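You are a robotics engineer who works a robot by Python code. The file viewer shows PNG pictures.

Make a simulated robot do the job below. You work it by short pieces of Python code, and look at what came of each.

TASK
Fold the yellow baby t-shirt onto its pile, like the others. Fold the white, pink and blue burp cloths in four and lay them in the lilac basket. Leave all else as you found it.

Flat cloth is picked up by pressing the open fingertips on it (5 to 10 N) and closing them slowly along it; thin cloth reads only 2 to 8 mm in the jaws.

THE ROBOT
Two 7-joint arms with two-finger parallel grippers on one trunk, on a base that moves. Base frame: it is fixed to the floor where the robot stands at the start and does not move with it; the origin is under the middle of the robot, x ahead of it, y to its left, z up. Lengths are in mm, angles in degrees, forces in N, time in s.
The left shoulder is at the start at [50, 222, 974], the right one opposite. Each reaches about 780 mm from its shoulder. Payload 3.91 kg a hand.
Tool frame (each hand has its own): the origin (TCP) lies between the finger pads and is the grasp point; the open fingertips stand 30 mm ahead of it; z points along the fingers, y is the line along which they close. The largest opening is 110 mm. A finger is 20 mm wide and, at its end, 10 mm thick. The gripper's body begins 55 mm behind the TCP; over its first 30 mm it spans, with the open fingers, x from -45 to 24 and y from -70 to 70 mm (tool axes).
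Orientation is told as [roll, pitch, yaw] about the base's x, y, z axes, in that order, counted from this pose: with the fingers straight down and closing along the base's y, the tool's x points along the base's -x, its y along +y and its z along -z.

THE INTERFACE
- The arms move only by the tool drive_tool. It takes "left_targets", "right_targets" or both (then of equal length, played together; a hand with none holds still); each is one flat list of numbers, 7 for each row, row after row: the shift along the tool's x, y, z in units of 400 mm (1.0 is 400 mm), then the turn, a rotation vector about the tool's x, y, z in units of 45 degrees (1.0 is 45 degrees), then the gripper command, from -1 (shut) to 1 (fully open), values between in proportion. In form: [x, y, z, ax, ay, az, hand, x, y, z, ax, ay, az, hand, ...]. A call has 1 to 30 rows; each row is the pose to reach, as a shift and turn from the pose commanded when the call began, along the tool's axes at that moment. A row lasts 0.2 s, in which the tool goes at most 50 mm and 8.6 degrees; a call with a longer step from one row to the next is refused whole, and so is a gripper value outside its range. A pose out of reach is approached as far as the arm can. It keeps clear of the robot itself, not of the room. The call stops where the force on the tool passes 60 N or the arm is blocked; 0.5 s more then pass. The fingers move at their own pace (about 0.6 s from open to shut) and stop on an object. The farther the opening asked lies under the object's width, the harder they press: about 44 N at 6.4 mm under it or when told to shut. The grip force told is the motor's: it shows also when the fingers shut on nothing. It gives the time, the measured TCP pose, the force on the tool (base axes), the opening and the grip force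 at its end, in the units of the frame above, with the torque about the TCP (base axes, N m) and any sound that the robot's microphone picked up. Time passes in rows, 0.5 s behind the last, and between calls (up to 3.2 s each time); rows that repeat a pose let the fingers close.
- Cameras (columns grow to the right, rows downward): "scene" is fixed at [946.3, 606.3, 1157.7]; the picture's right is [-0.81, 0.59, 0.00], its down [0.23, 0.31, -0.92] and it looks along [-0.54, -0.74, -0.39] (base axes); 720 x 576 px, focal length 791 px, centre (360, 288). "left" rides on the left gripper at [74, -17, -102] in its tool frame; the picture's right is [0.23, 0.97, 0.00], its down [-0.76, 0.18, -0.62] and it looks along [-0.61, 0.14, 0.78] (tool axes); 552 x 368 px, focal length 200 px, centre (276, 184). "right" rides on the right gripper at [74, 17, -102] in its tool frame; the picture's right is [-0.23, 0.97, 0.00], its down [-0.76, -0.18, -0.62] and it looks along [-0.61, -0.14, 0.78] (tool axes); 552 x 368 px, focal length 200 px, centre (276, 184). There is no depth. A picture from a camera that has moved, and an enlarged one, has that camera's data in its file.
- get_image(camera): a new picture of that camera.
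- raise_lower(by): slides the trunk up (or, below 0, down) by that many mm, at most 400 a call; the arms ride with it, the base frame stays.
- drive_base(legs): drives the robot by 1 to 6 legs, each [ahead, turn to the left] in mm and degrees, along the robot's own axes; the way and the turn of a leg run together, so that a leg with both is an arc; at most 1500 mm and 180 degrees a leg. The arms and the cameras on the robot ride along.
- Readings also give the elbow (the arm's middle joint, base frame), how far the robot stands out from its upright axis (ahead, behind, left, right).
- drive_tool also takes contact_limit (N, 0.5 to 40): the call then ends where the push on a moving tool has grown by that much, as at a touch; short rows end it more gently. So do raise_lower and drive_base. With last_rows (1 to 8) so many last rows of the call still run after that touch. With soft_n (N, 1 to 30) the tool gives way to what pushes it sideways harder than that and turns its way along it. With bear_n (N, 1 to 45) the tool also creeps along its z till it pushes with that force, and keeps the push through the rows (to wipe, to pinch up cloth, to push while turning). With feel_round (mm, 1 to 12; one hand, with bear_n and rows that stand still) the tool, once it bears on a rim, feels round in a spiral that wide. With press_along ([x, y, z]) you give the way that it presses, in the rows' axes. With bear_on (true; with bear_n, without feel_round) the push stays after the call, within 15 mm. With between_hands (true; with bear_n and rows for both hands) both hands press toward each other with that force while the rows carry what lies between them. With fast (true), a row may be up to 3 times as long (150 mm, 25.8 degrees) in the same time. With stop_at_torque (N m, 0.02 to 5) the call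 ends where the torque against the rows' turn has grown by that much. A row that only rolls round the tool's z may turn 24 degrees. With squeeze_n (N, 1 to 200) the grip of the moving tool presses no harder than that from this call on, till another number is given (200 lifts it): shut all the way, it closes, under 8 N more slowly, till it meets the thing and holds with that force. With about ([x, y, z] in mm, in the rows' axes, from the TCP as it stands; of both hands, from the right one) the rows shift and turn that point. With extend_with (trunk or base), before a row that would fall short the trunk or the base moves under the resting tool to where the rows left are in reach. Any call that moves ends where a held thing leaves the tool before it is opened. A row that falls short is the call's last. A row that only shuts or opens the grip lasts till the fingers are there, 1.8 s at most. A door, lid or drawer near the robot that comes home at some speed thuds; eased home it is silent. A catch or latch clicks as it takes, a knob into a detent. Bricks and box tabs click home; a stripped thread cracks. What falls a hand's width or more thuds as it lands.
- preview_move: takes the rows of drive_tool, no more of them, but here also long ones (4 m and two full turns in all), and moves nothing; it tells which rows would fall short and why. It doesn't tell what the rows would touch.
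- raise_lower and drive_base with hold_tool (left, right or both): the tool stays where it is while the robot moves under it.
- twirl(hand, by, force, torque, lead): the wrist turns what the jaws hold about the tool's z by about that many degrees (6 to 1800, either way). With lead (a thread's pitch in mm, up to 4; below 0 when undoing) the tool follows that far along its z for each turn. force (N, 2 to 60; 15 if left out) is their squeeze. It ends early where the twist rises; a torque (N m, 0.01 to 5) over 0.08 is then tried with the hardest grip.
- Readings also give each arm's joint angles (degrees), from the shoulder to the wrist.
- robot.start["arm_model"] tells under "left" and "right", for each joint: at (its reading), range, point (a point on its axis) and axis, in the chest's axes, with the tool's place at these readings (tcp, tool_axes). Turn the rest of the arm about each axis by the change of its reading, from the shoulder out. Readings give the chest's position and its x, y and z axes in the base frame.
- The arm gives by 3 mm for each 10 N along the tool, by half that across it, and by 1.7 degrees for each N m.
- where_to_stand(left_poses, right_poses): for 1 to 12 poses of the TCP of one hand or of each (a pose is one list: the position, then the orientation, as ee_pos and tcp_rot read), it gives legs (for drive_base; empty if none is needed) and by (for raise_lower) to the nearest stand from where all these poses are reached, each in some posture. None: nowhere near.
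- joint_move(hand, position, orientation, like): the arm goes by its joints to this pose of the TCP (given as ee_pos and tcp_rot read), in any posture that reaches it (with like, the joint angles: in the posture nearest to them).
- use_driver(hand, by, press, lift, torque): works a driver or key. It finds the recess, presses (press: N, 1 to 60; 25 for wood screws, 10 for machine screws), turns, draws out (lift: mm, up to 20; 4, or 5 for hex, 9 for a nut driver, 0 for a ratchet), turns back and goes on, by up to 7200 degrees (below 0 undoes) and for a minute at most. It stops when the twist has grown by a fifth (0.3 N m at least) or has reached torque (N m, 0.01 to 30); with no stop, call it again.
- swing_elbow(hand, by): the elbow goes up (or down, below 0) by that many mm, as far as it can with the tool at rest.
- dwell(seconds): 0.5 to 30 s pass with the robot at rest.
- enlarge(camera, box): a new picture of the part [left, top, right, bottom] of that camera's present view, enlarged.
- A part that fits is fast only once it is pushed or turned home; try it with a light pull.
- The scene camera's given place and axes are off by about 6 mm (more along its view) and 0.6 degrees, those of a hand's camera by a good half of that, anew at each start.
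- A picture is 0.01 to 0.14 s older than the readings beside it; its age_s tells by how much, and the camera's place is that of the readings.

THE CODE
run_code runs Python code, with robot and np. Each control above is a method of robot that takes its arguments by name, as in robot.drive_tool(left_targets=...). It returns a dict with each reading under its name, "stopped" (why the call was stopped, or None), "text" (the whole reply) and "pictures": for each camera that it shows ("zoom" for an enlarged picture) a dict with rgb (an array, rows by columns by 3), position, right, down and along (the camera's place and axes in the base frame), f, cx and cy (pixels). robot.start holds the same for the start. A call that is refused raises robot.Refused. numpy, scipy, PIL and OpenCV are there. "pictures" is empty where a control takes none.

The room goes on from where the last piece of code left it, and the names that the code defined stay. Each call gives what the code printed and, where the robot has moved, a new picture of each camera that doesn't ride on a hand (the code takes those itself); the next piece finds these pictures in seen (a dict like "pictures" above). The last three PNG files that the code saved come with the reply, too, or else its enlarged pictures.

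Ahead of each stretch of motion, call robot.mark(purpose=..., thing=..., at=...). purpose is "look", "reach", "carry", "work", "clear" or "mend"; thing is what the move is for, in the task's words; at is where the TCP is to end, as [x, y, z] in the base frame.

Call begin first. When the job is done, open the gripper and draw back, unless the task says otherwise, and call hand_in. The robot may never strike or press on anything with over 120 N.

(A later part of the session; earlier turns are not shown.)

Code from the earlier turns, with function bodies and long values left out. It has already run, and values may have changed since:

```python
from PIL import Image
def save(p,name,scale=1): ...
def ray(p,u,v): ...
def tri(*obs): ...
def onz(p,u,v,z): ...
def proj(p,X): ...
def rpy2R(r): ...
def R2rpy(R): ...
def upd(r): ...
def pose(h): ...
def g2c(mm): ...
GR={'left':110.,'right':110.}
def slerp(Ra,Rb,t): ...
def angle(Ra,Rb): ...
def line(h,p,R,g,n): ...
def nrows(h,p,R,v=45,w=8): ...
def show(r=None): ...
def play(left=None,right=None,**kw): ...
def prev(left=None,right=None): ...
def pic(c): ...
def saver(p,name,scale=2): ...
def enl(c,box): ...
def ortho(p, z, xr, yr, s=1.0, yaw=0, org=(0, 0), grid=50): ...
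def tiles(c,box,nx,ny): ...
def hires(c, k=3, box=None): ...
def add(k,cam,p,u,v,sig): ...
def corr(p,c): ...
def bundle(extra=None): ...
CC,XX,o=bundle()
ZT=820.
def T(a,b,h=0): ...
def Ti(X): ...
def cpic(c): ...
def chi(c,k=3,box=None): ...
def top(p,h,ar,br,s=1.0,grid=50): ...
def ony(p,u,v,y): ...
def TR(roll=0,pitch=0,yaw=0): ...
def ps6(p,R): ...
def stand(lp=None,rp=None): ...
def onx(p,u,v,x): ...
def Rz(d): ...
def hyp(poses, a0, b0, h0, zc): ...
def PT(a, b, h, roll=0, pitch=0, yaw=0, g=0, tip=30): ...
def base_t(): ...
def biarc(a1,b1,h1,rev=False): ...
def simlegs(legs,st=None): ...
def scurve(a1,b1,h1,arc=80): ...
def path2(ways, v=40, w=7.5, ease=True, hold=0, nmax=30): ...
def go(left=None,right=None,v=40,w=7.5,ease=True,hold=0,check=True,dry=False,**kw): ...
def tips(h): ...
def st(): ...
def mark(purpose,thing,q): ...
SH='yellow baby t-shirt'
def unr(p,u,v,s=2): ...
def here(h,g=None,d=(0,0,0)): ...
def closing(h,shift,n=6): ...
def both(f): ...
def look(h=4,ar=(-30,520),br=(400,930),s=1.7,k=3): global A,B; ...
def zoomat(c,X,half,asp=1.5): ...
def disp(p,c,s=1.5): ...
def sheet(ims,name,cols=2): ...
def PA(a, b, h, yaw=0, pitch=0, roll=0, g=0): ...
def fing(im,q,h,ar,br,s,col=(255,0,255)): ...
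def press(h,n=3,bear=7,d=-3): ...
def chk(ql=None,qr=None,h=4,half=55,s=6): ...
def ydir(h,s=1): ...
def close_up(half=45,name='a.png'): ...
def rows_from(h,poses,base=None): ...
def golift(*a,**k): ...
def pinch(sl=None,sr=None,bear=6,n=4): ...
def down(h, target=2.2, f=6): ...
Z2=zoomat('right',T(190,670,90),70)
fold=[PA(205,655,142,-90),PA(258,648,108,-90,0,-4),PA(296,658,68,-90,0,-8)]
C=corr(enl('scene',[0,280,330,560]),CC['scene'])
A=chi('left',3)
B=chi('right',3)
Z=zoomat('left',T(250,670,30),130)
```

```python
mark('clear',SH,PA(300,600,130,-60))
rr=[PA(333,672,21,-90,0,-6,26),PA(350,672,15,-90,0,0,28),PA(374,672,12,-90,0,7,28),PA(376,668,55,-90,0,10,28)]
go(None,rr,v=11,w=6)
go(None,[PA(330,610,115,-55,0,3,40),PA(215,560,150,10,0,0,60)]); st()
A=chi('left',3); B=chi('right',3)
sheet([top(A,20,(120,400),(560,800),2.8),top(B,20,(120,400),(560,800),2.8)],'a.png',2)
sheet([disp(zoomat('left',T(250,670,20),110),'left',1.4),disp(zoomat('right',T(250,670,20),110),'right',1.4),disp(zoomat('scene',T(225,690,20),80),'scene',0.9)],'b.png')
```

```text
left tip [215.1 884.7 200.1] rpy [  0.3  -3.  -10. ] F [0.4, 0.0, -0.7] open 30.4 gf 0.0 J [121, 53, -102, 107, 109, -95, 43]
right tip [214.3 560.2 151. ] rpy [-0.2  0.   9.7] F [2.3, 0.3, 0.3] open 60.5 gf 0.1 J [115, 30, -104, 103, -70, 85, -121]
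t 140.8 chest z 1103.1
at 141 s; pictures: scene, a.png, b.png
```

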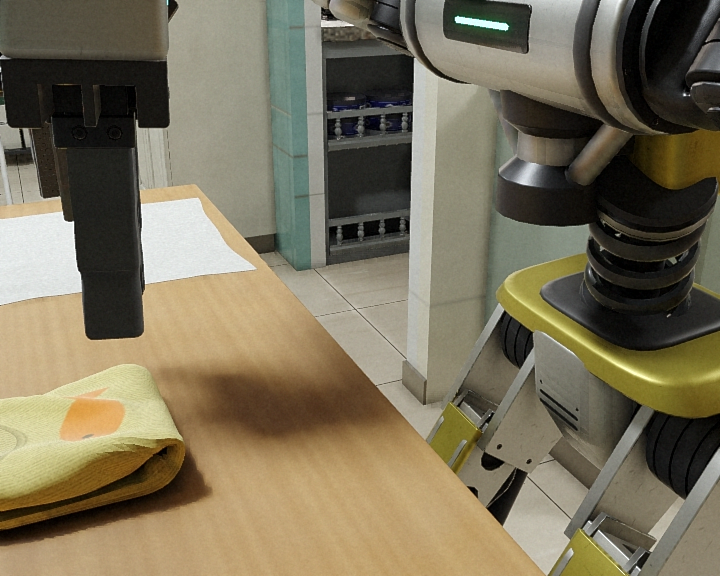

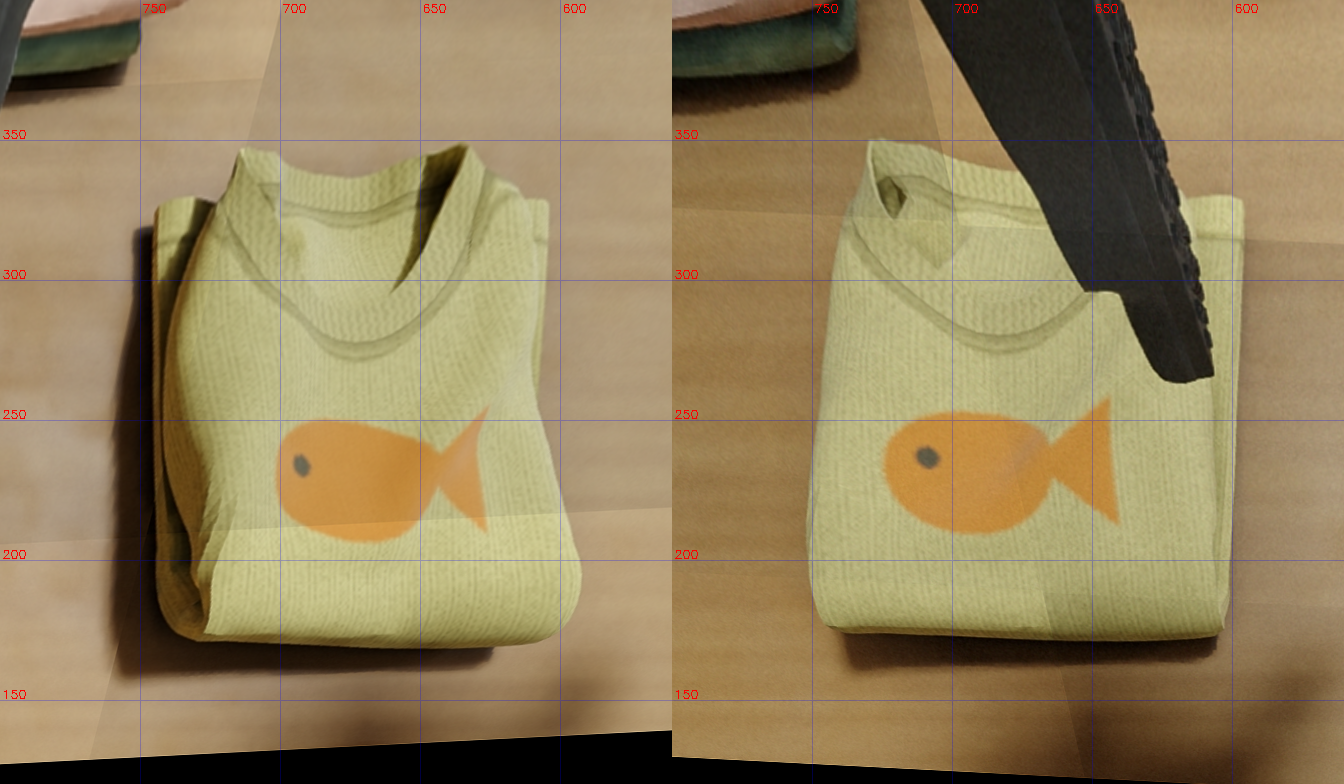

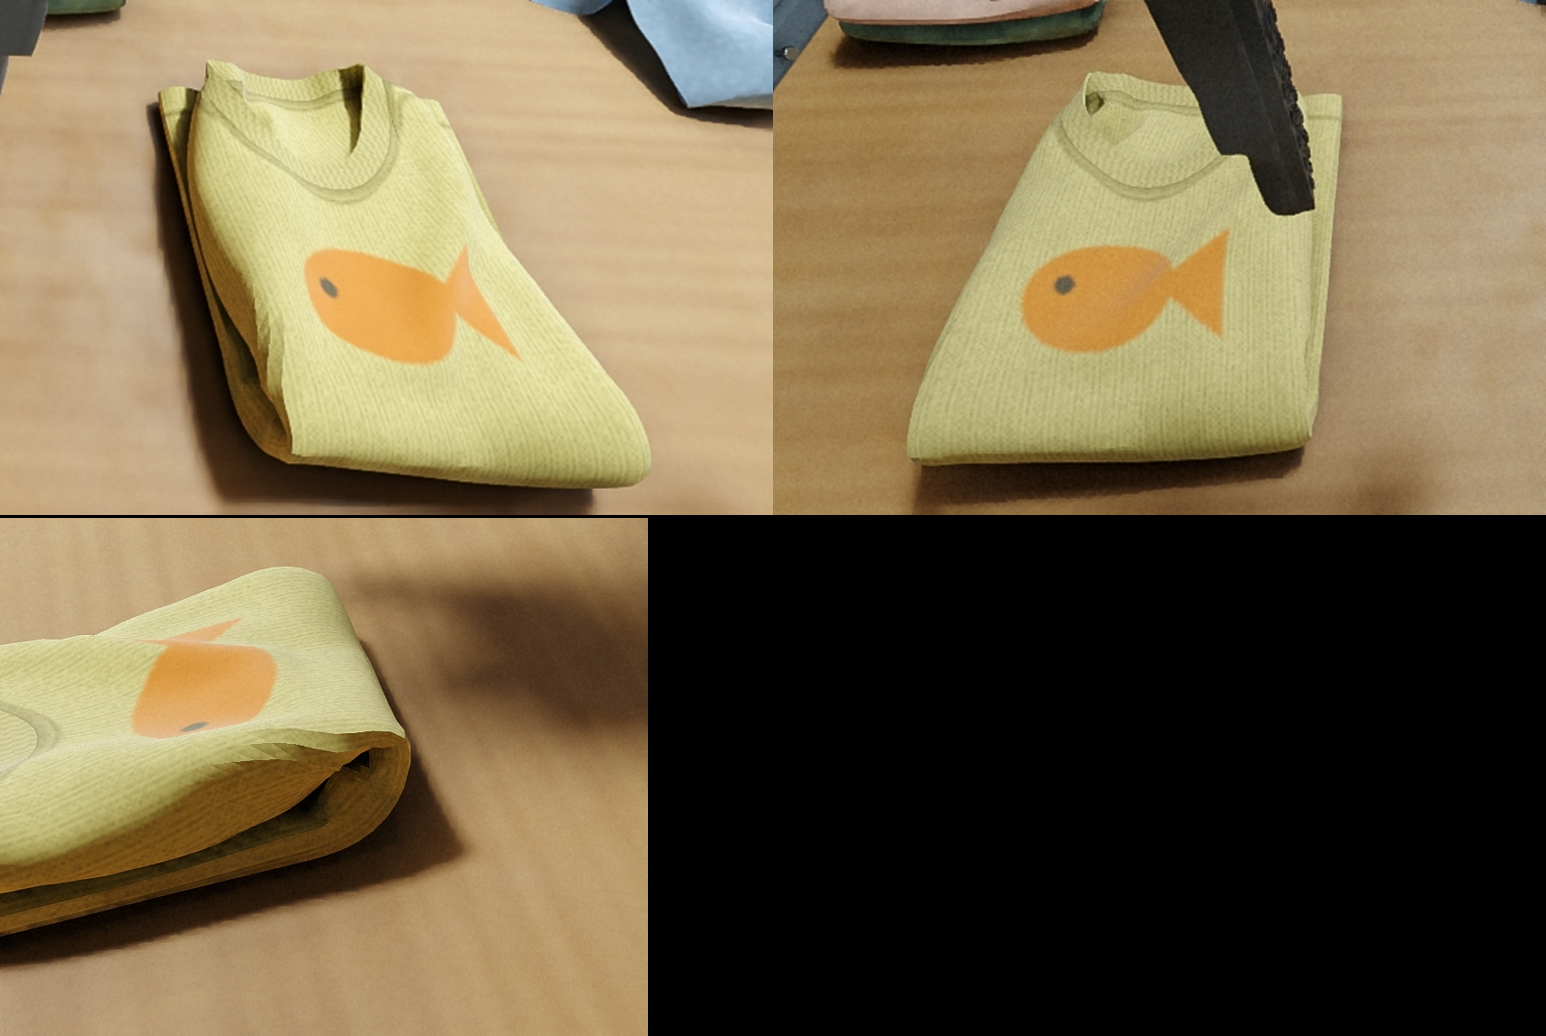

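```python
l=[PA(150,780,130,-65,0,30,40),PA(140,690,60,-90,0,54,44),PA(160,672,30,-90,0,58,44)]
rr=[PA(200,500,155,5,0,0,50),PA(190,470,160,0,0,0,40),PA(190,460,160,0,0,0,40)]
rest=[PA(200,672,28,-90,0,58,44),PA(200,672,22,-90,0,58),PA(240,690,200,-90,0,55),PA(490,807,230,-90,0,55),PA(398,807,58,-90,0,60),PA(350,807,70,-90,0,60)]
go(l+rest,rr+[rr[-1]]*len(rest),dry=True)
```

```text
PREVIEW (46 rows): every row is in reach
at 141 s; pictures: scene
```

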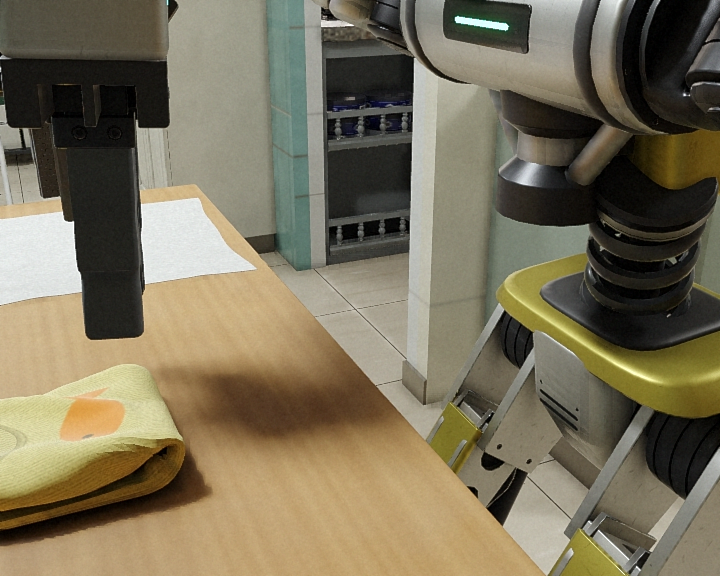

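```python
rr=[PA(212,510,160,20,0,0,45),PA(210,480,170,28,0,0,34),PA(210,470,170,30,0,0,30)]
mark('reach',SH,PA(200,672,28,-90,0,58)); go(l,rr); st()
sheet([disp(zoomat('left',T(170,672,20),70),'left',1.4),disp(zoomat('right',T(170,672,20),90),'right',1.4),disp(zoomat('scene',T(150,690,30),90),'scene',0.9)],'b.png')
```

```text
left tip [159.3 671.6  30.8] rpy [ 57.7  -0.1 -90.3] F [0.7, -0.6, -3.3] open 42.2 gf 0.0 J [104, -10, -131, 132, 39, -99, 63]
right tip [210.8 470.2 170.1] rpy [-0.1  0.  30. ] F [1.2, -0.5, 0.6] open 30.4 gf 0.1 J [116, 46, -103, 107, -71, 91, -151]
t 144.7 chest z 1104.2
at 145 s; pictures: scene, b.png
```

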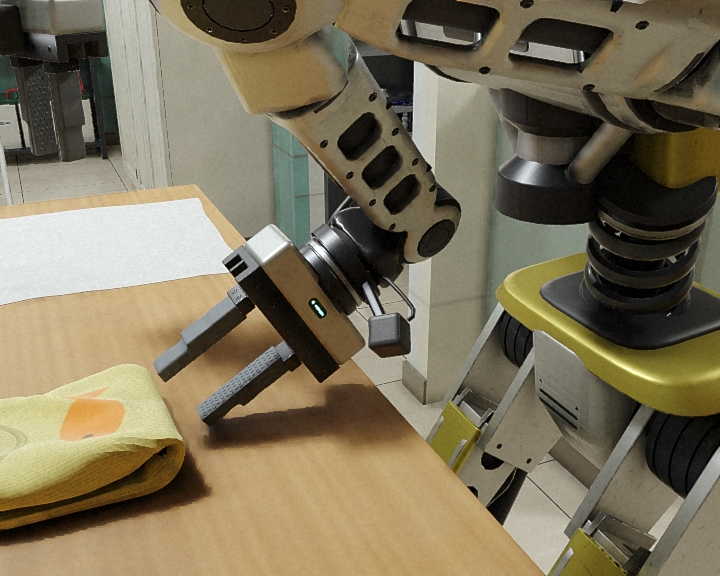

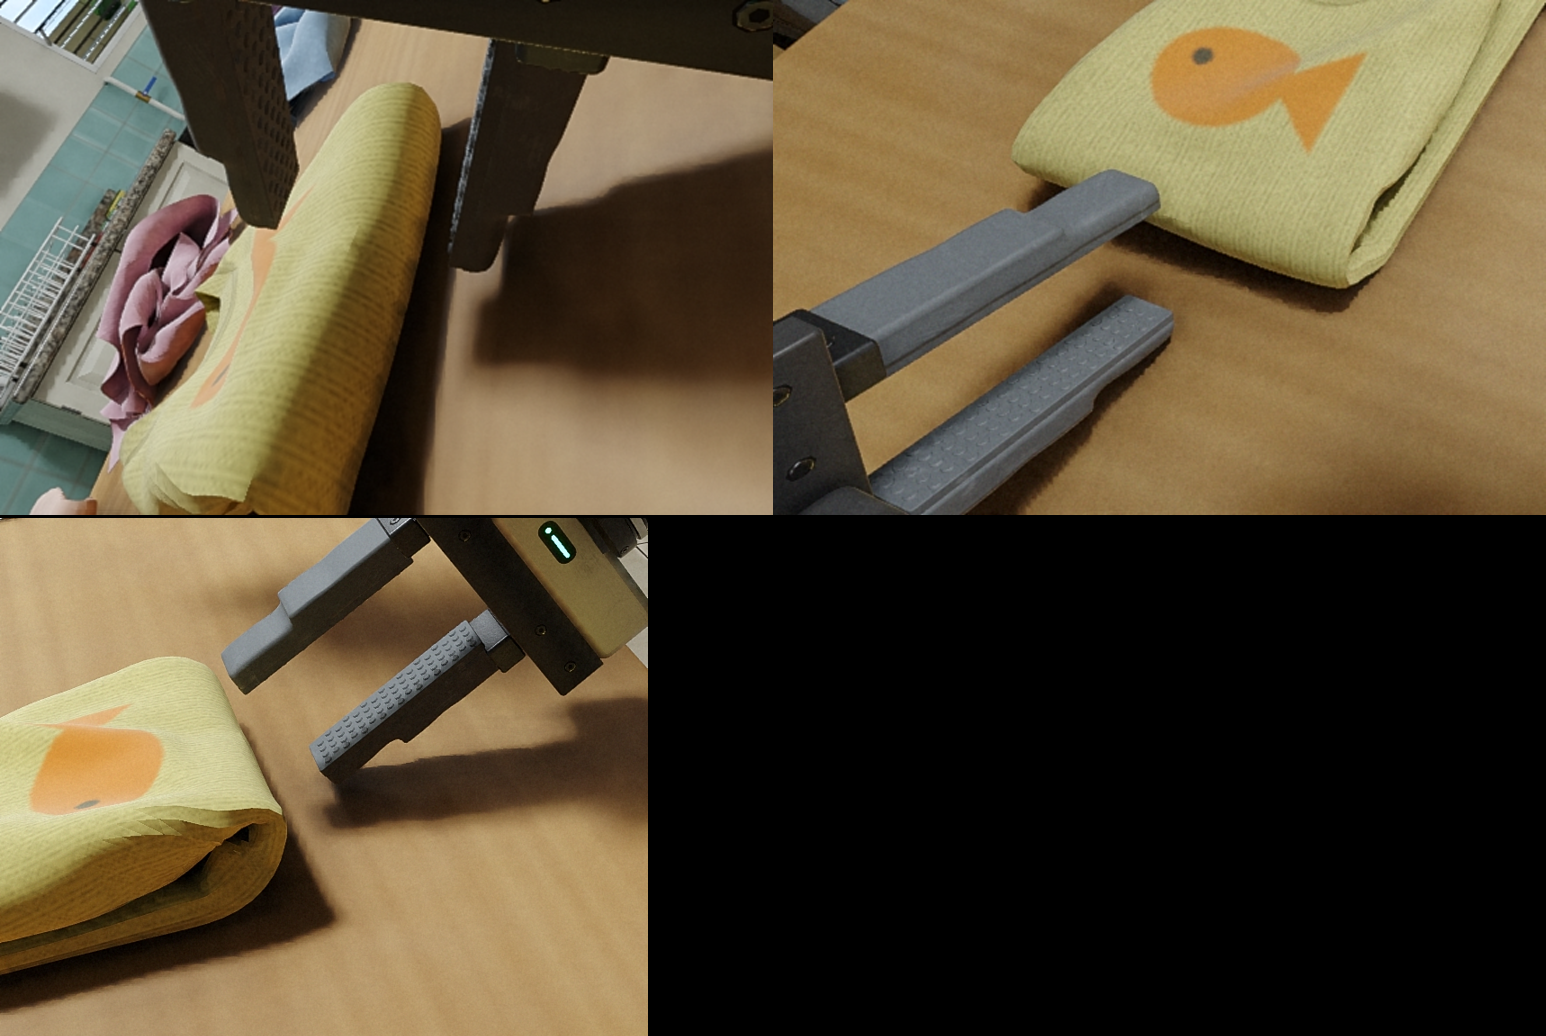

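```python
GR['left']=42
go([PA(170,672,28.5,-90,0,58,42),PA(203,672,28,-90,0,58,42)],v=9); st()
def three(X,n='b.png',hl=70): sheet([disp(zoomat('left',X,hl),'left',1.4),disp(zoomat('right',X,90),'right',1.4),disp(zoomat('scene',X,90),'scene',0.9)],n)
three(T(195,672,20))
```

```text
left tip [203.6 672.5  27.7] rpy [ 58.1  -0.1 -89.7] F [0.0, -0.9, -3.1] open 42.2 gf 0.2 J [106, -6, -133, 126, 36, -92, 58]
right tip [210.9 470.5 170. ] rpy [-0.1  0.1 30. ] F [1.3, -0.4, 0.5] open 30.4 gf 0.0 J [116, 46, -103, 107, -71, 91, -151]
t 146.3 chest z 1104.2
at 146 s; pictures: scene, b.png
```

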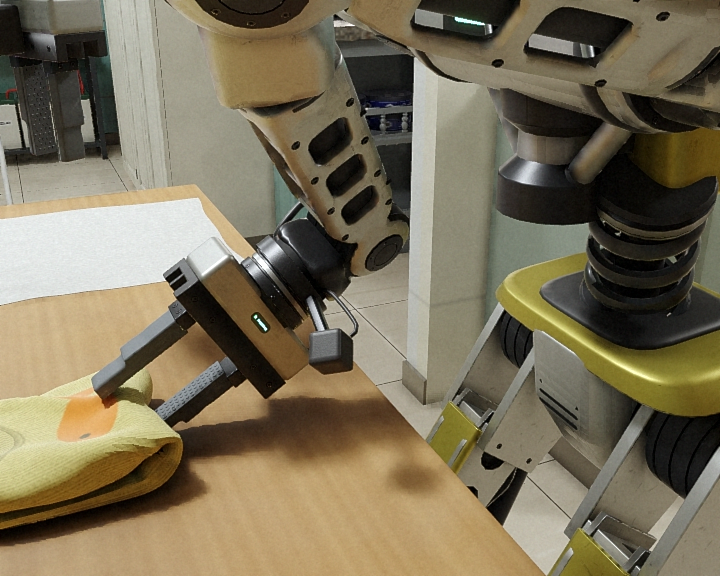

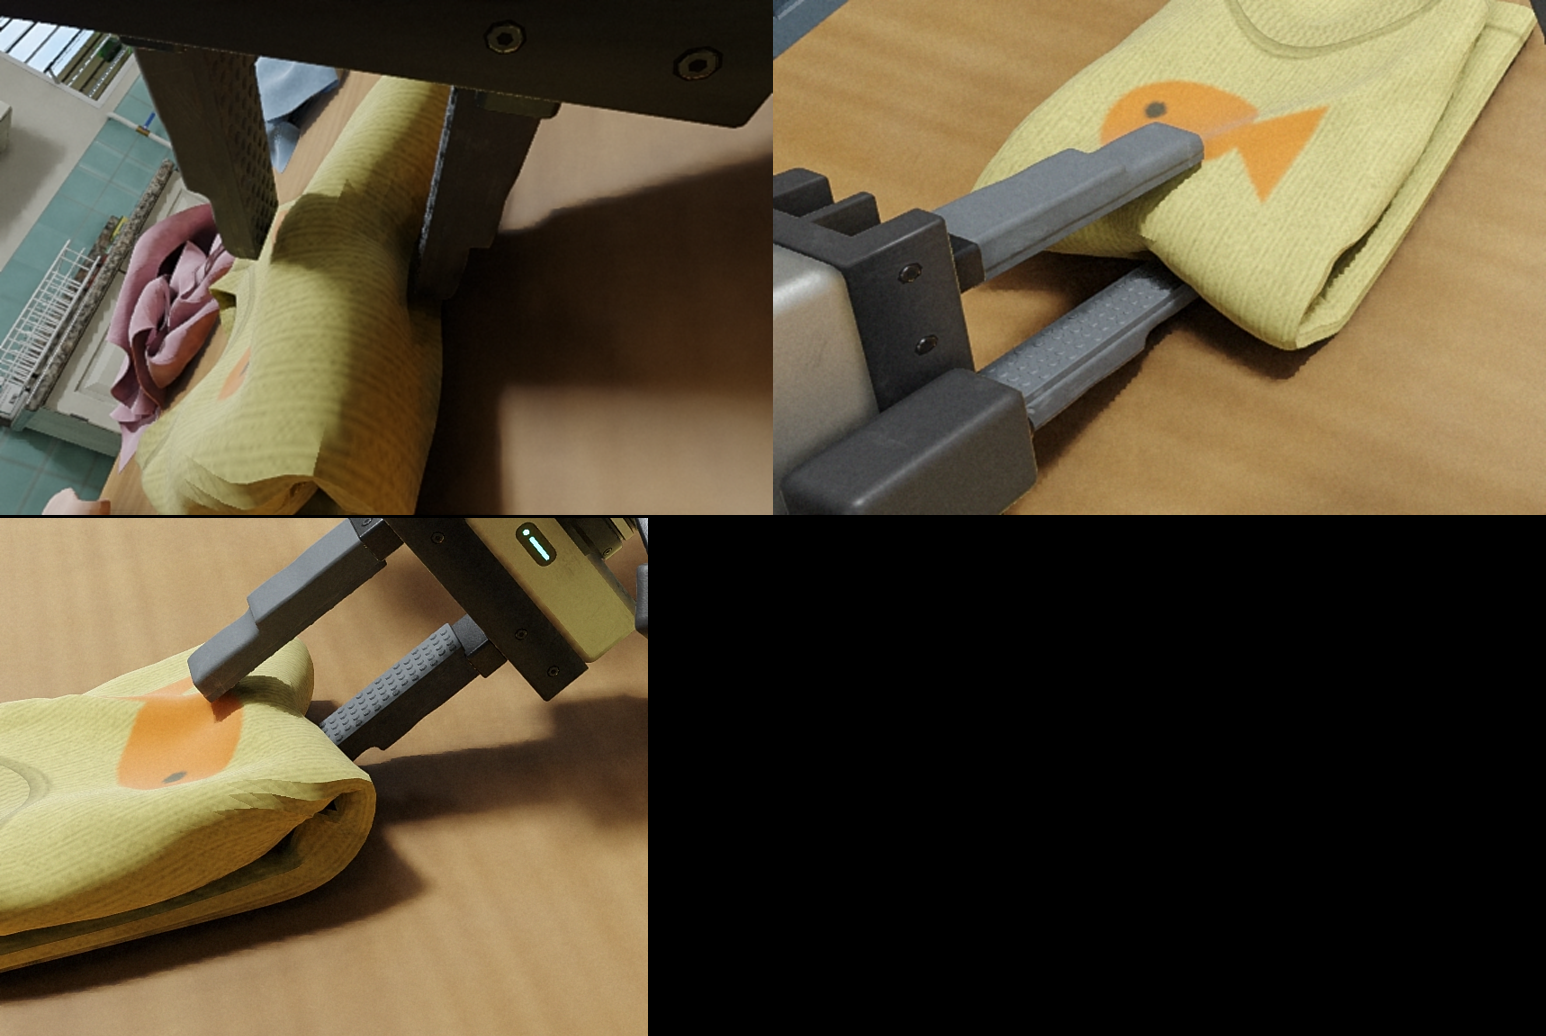

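```python
play(left=closing('left',(1,0,-6),4)[:-1]); st()
mark('carry',SH,PA(402,807,58,-90,0,58))
go([PA(208,674,50,-90,0,60),PA(225,690,110,-90,0,62)],v=18); st()
three(T(250,690,80))
```

```text
left tip [203.6 672.6  21.7] rpy [ 58.2   0.  -89.7] F [1.1, 0.8, -2.1] open 7.4 gf 25.3 J [105, -6, -134, 125, 35, -92, 58]
right tip [210.9 470.5 170. ] rpy [-0.1  0.1 30. ] F [1.3, -0.5, 0.9] open 30.4 gf 0.1 J [116, 46, -103, 107, -71, 91, -151]
t 147.6 chest z 1104.2
left tip [225.2 690.2 109.9] rpy [ 61.7  -0.1 -89.9] F [1.6, 0.7, -3.7] open 7.4 gf 25.3 J [118, 3, -127, 132, 41, -89, 52]
right tip [210.9 470.6 169.8] rpy [-0.1  0.1 30. ] F [-0.2, 0.2, -0.2] open 30.4 gf 0.1 J [116, 46, -103, 107, -71, 91, -151]
t 149.4 chest z 1104.3
at 150 s; pictures: scene, b.png
```

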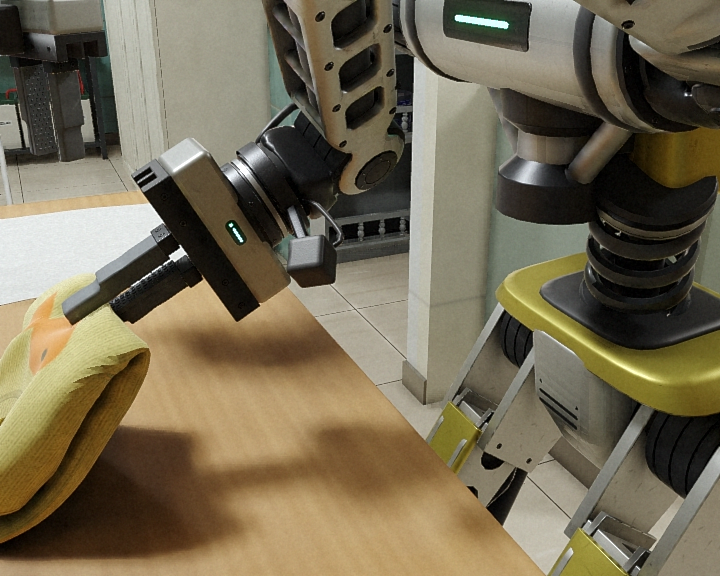

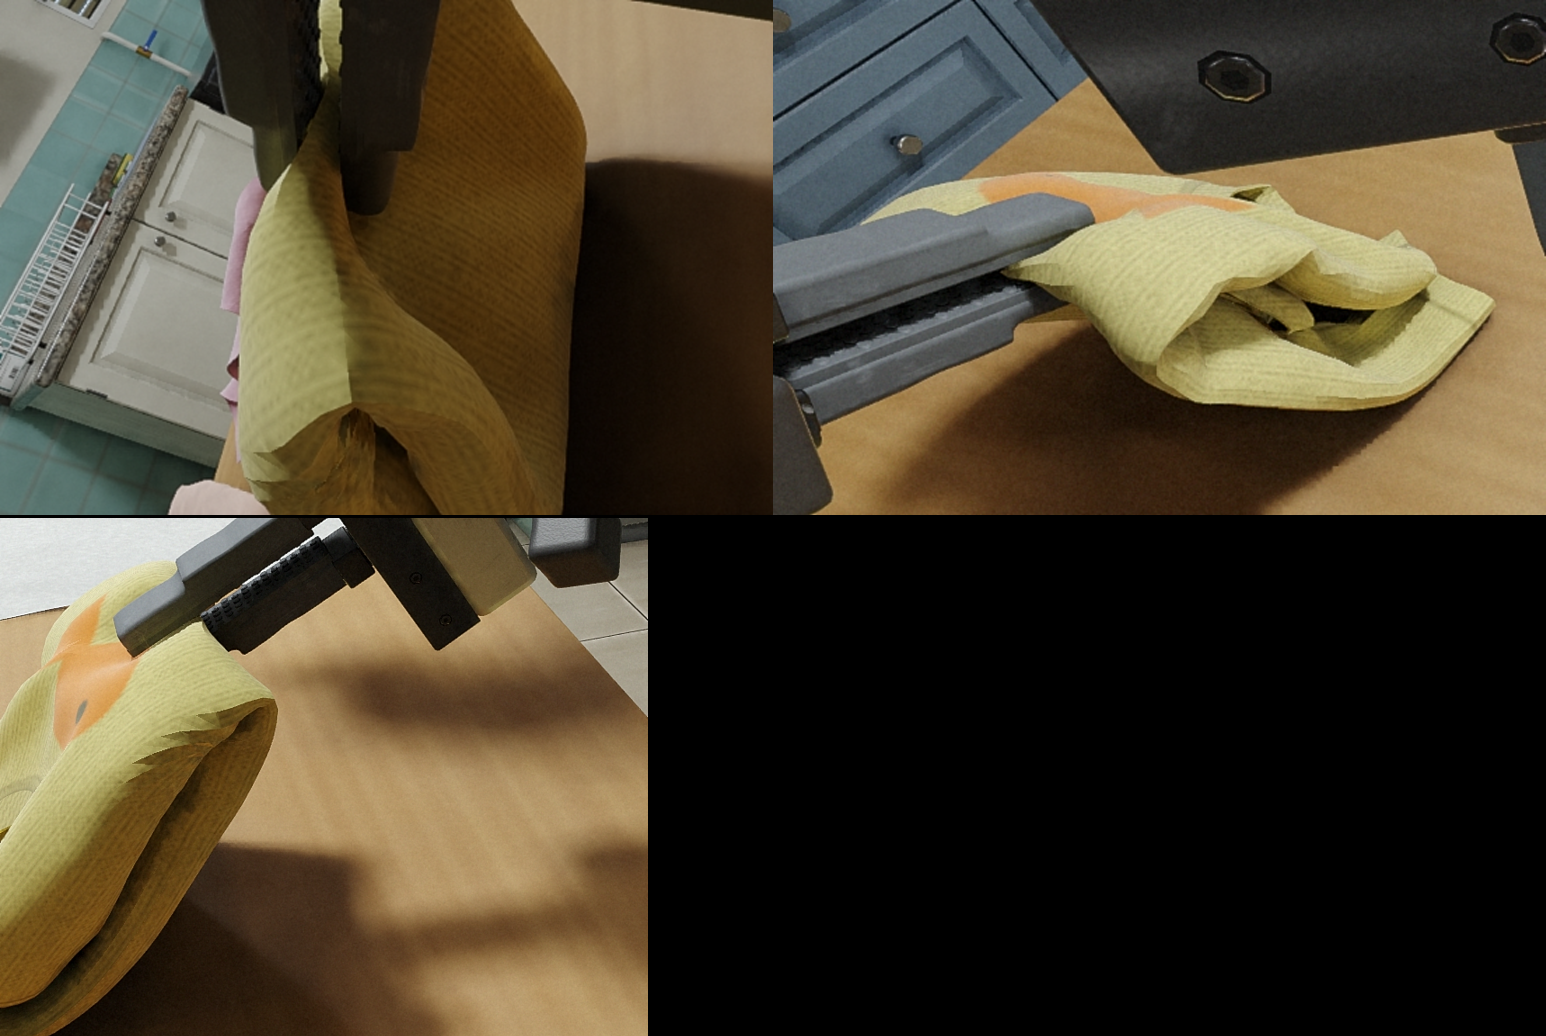

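```python
go([PA(260,715,190,-90,0,65),PA(370,780,220,-90,0,68),PA(505,807,212,-90,0,68)],v=26); st()
sheet([disp(zoomat('left',T(520,807,130),110),'left',1.4),disp(zoomat('right',T(500,807,110),150),'right',1.4)],'b.png')
```

```text
left tip [505.4 805.8 212.7] rpy [ 67.9   0.1 -89.9] F [2.7, 0.7, -3.3] open 7.1 gf 24.9 J [112, 27, -122, 85, 36, -46, 4]
right tip [210.9 470.5 170.1] rpy [-0.1  0.  30. ] F [0.4, -0.6, 0.1] open 30.4 gf 0.1 J [116, 46, -103, 107, -71, 91, -151]
t 153.5 chest z 1103.7
at 154 s; pictures: scene, b.png
```

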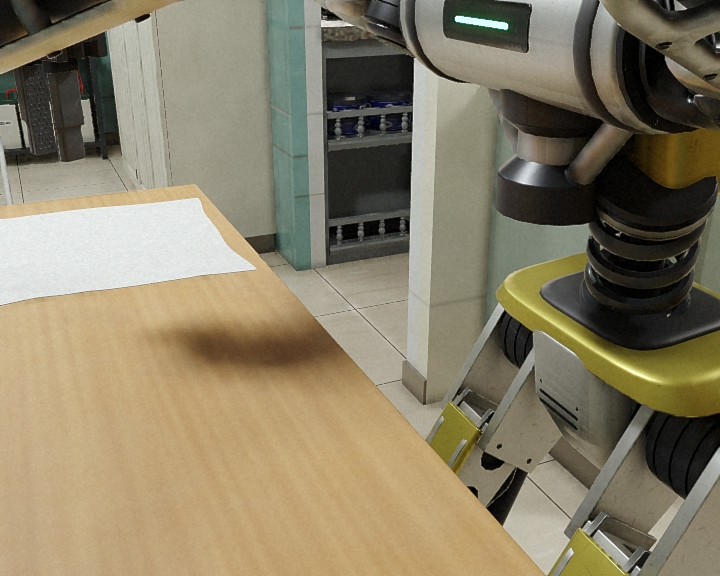

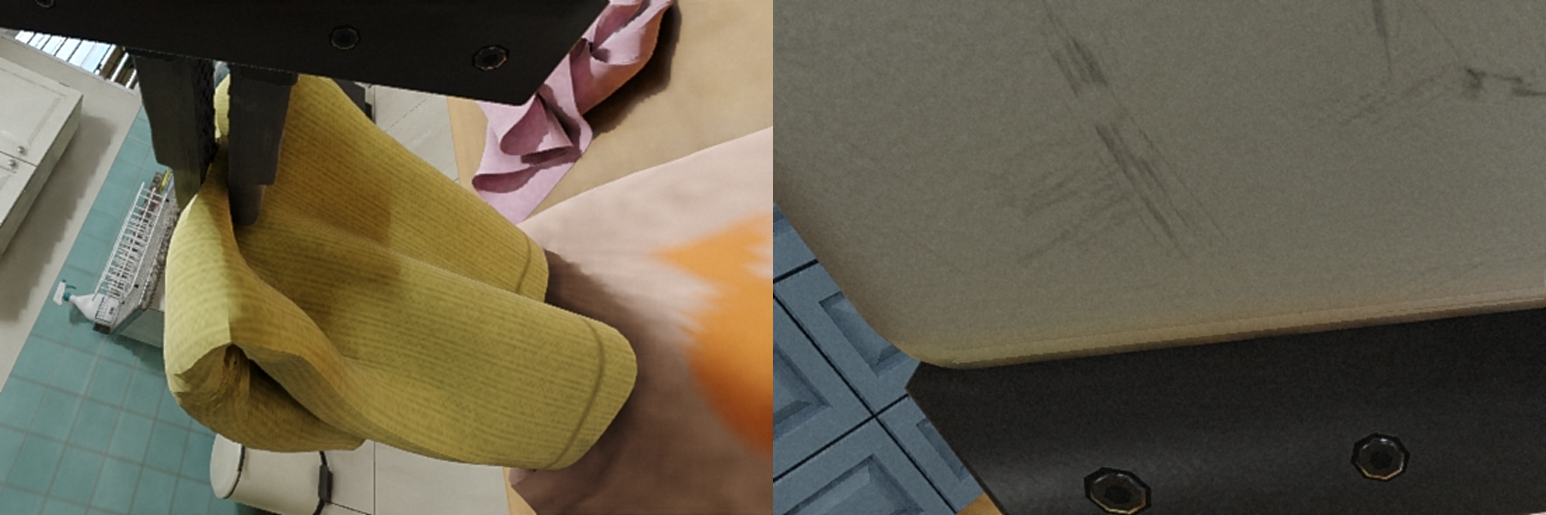

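```python
go([PA(540,807,195,-90,0,68),PA(535,807,178,-90,0,68),PA(500,807,172,-90,0,68),PA(462,807,155,-90,0,68),PA(432,807,128,-90,0,67)],[PA(212,475,170,31,-6,0,30),PA(214,480,170,32,-12,0,30),PA(216,485,170,33,-18,0,30),PA(218,490,170,34,-24,0,30),PA(220,495,170,35,-28,0,30)],v=14); st()
sheet([disp(zoomat('left',T(470,807,80),90),'left',1.4),disp(zoomat('right',T(470,807,70),120),'right',1.4)],'b.png')
```

```text
left tip [432.1 808.1 127.9] rpy [ 67.1  -0.2 -90. ] F [1.7, 0.5, -3.7] open 7.1 gf 24.5 J [104, 34, -122, 103, 18, -58, 17]
right tip [220.1 495.4 169.7] rpy [  0.3 -27.9  35.2] F [-0.6, -0.3, 3.5] open 30.4 gf 0.1 J [114, 61, -100, 126, -88, 68, -148]
t 158.0 chest z 1104.6
at 159 s; pictures: scene, b.png
```

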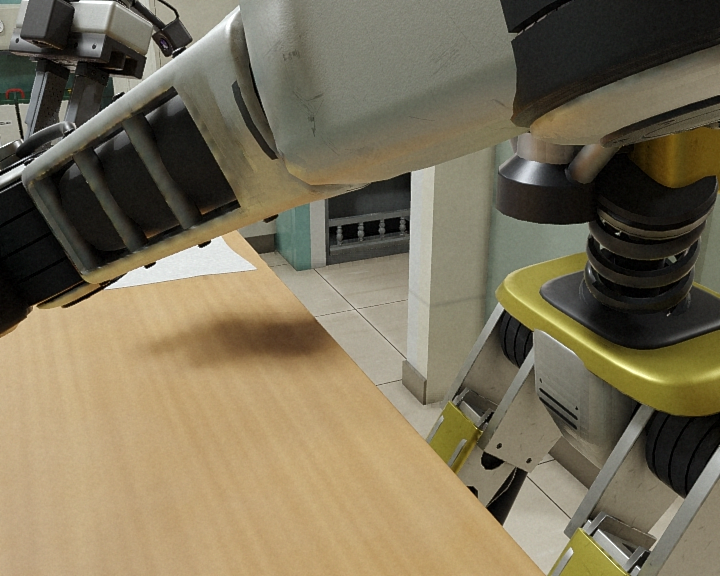

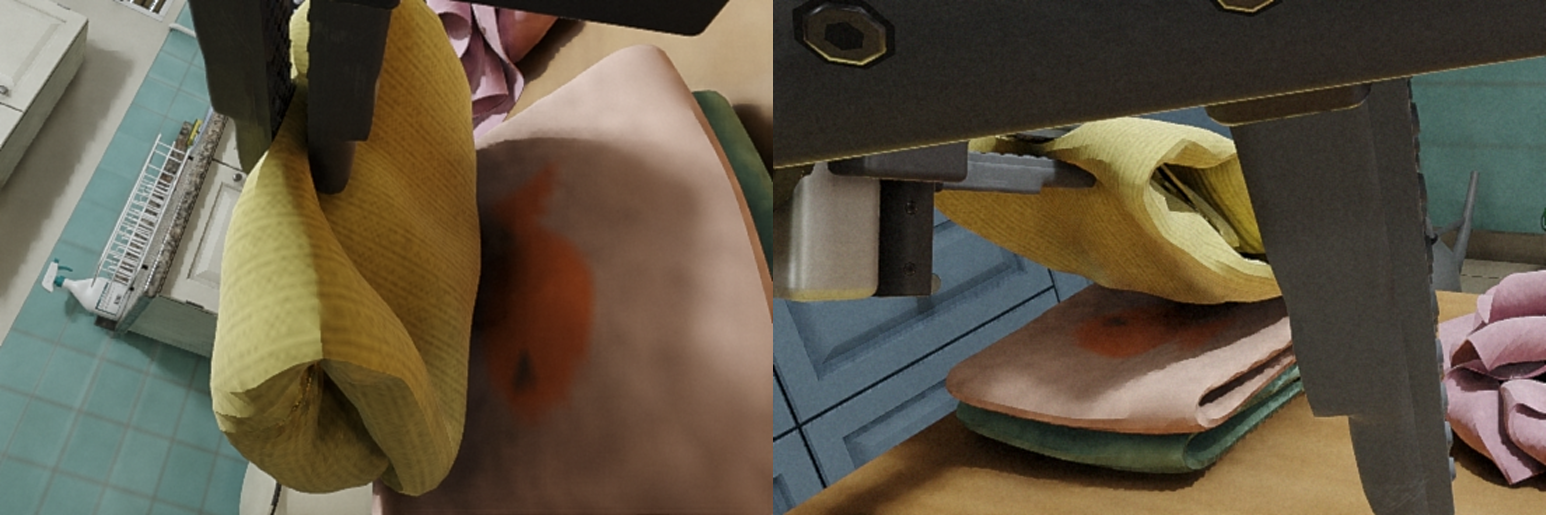

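```python
go([PA(414,807,98,-90,0,67),PA(408,807,75,-90,0,67),PA(408,807,55,-90,0,67)],v=12); st()
sheet([disp(zoomat('left',T(430,807,50),80),'left',1.4),disp(zoomat('right',T(450,807,50),110),'right',1.4)],'b.png')
```

```text
left tip [408.4 806.3  56.2] rpy [ 67.5   0.2 -90.1] F [1.6, -0.9, 0.1] open 7.1 gf 23.9 J [95, 33, -125, 104, 6, -62, 26]
right tip [219.7 495.3 169.9] rpy [  0.3 -27.9  35.2] F [-0.5, 0.3, 2.8] open 30.4 gf 0.1 J [114, 61, -101, 127, -89, 67, -148]
t 160.7 chest z 1108.3
at 161 s; pictures: scene, b.png
```

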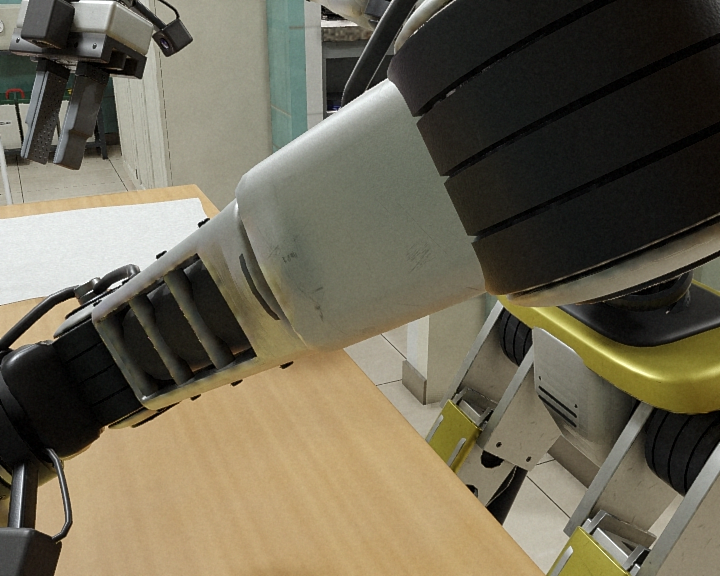

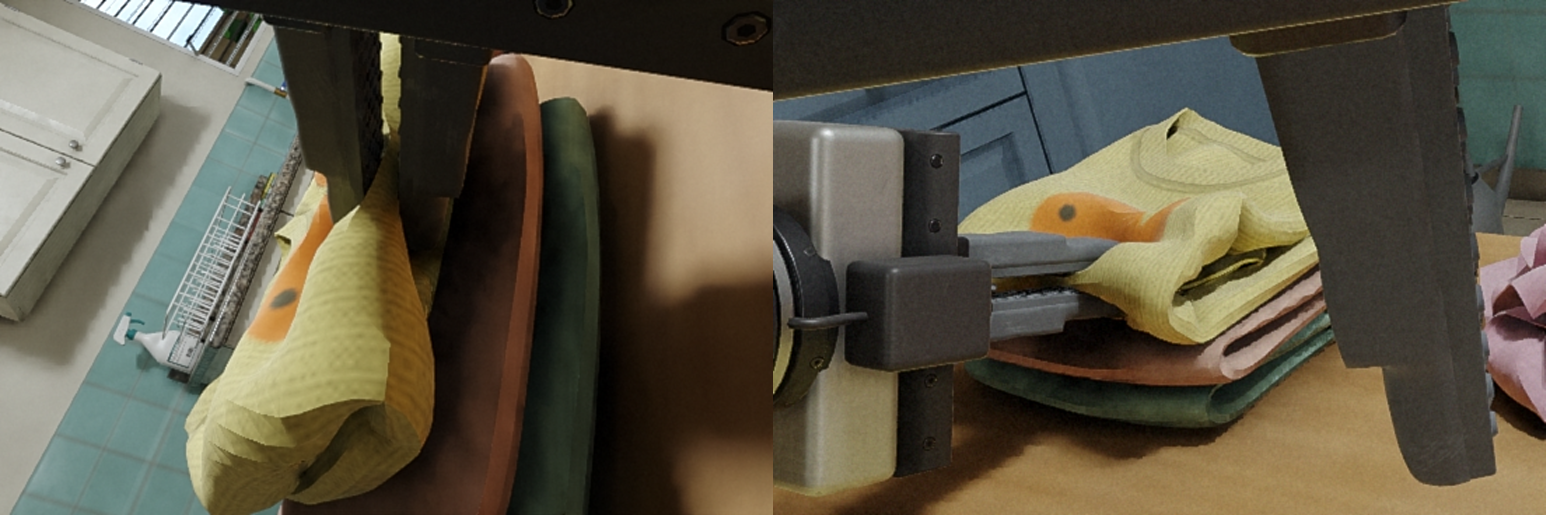

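```python
mark('clear',SH,PA(330,800,190,0,-15))
GR['left']=7
go([PA(411,807,64,-90,0,67,34)],v=3,ease=False,check=False)
go([PA(385,807,66,-90,0,67,36),PA(350,807,76,-90,0,66,38)],v=12)
go([PA(325,807,130,-65,0,45,50),PA(320,807,200,0,-12,0,100)]); st()
A=chi('left',3); B=chi('right',3)
sheet([top(A,55,(340,600),(690,930),2.8),top(B,55,(340,600),(690,930),2.8)],'a.png',2)
sheet([disp(zoomat('left',T(465,807,50),110),'left',1.4),disp(zoomat('right',T(450,807,50),90),'right',1.4)],'b.png')
```

```text
left tip [319.6 807.  201. ] rpy [ -0.2 -12.   -0.1] F [0.1, 0.3, -1.8] open 100.4 gf 0.1 J [106, 34, -88, 88, 93, -94, 54]
right tip [219.9 495.3 169.7] rpy [  0.3 -27.9  35.2] F [0.9, -0.7, 2.7] open 30.4 gf 0.1 J [114, 61, -101, 127, -89, 67, -148]
t 168.2 chest z 1108.2
at 168 s; pictures: scene, a.png, b.png
```

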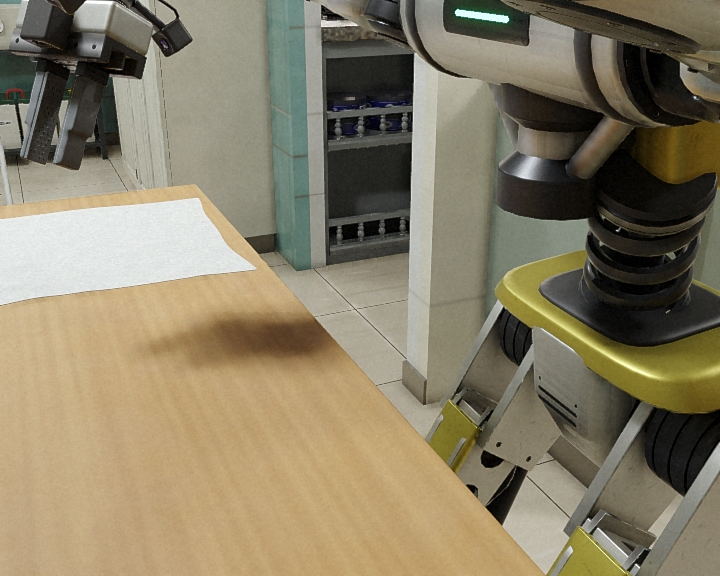

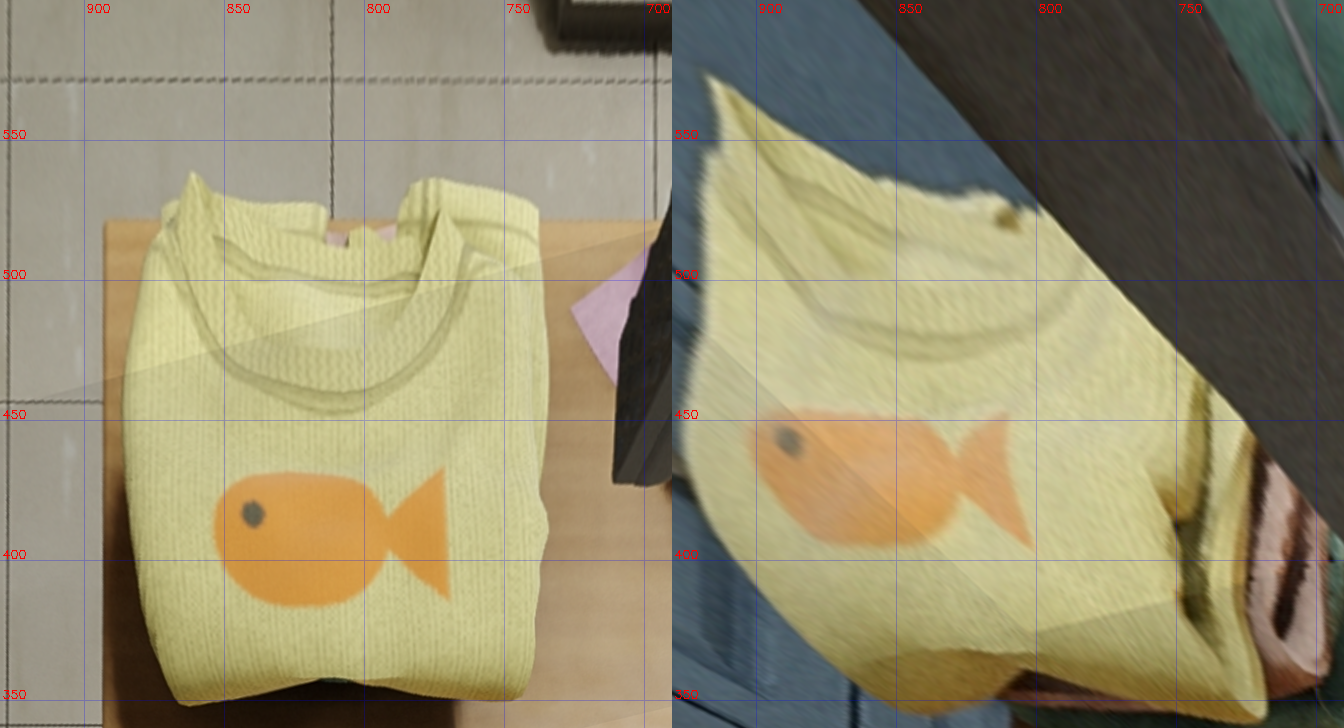

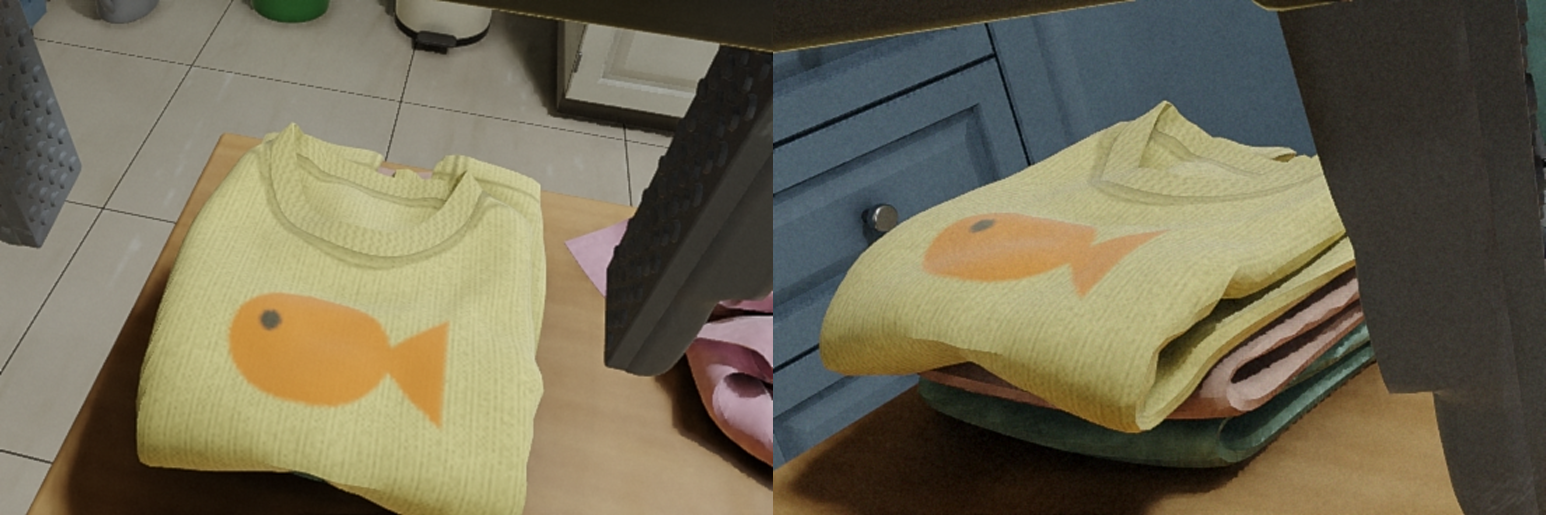

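```python
ZL=zoomat('left',T(465,807,50),110); ZR=zoomat('right',T(450,807,50),90)
def tz(a,b,s=1.4,ox=773):
    x,e=tri((ZL,*unr(ZL,*a,s)),(ZR,*unr(ZR,b[0]-ox,b[1],s))); return Ti(x),e
print('eye',tz((270,319),(982,226)),'tail near',tz((443,427),(1083,298)),'tail far',tz((447,321),(1167,231)),'collar tip',tz((294,122),(1166,101)),'neck',tz((365,267),(1200,204)))
```

```text
eye (array([401.2, 835.1,  77.4]), [1.3, 1.3]) tail near (array([377.3, 769.3,  71.1]), [1.0, 1.0]) tail far (array([418.8, 773.1,  73.6]), [0.6, 0.6]) collar tip (array([510.9, 854.3,  79.3]), [1.0, 1.0]) neck (array([461. , 806.4,  55.9]), [7.2, 7.2])
at 168 s; pictures: 584_zoom.png, 586_zoom.png
```

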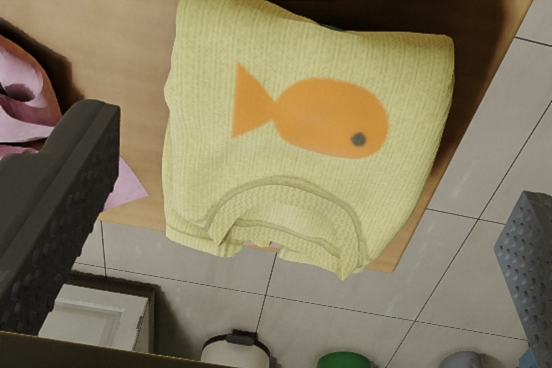

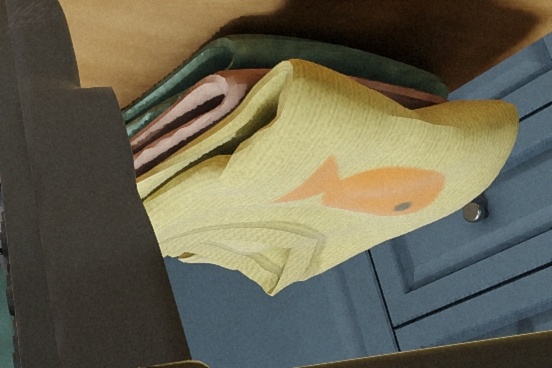

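```python
mark('work',SH,PA(425,808,52,0,-30))
go([PA(370,808,110,0,-28,0,84),PA(384,808,76,0,-30,0,80)],v=30)
go([PA(386,808,60,0,-30,0,80),PA(400,808,56,0,-30,0,80),PA(422,808,56,0,-30,0,80)],v=7); st()
sheet([disp(zoomat('left',T(440,807,50),90),'left',1.4),disp(zoomat('right',T(450,807,50),90),'right',1.4)],'b.png')
```

```text
left tip [422.  807.9  56.8] rpy [ -0.1 -29.9  -0.1] F [-1.3, 0.8, -0.5] open 79.4 gf 0.1 J [90, 31, -98, 81, 66, -64, 57]
right tip [219.8 495.3 169.8] rpy [  0.3 -27.9  35.2] F [0.5, -0.8, 2.5] open 30.4 gf 0.1 J [114, 61, -100, 127, -89, 67, -148]
t 172.0 chest z 1108.0
at 173 s; pictures: scene, b.png
```

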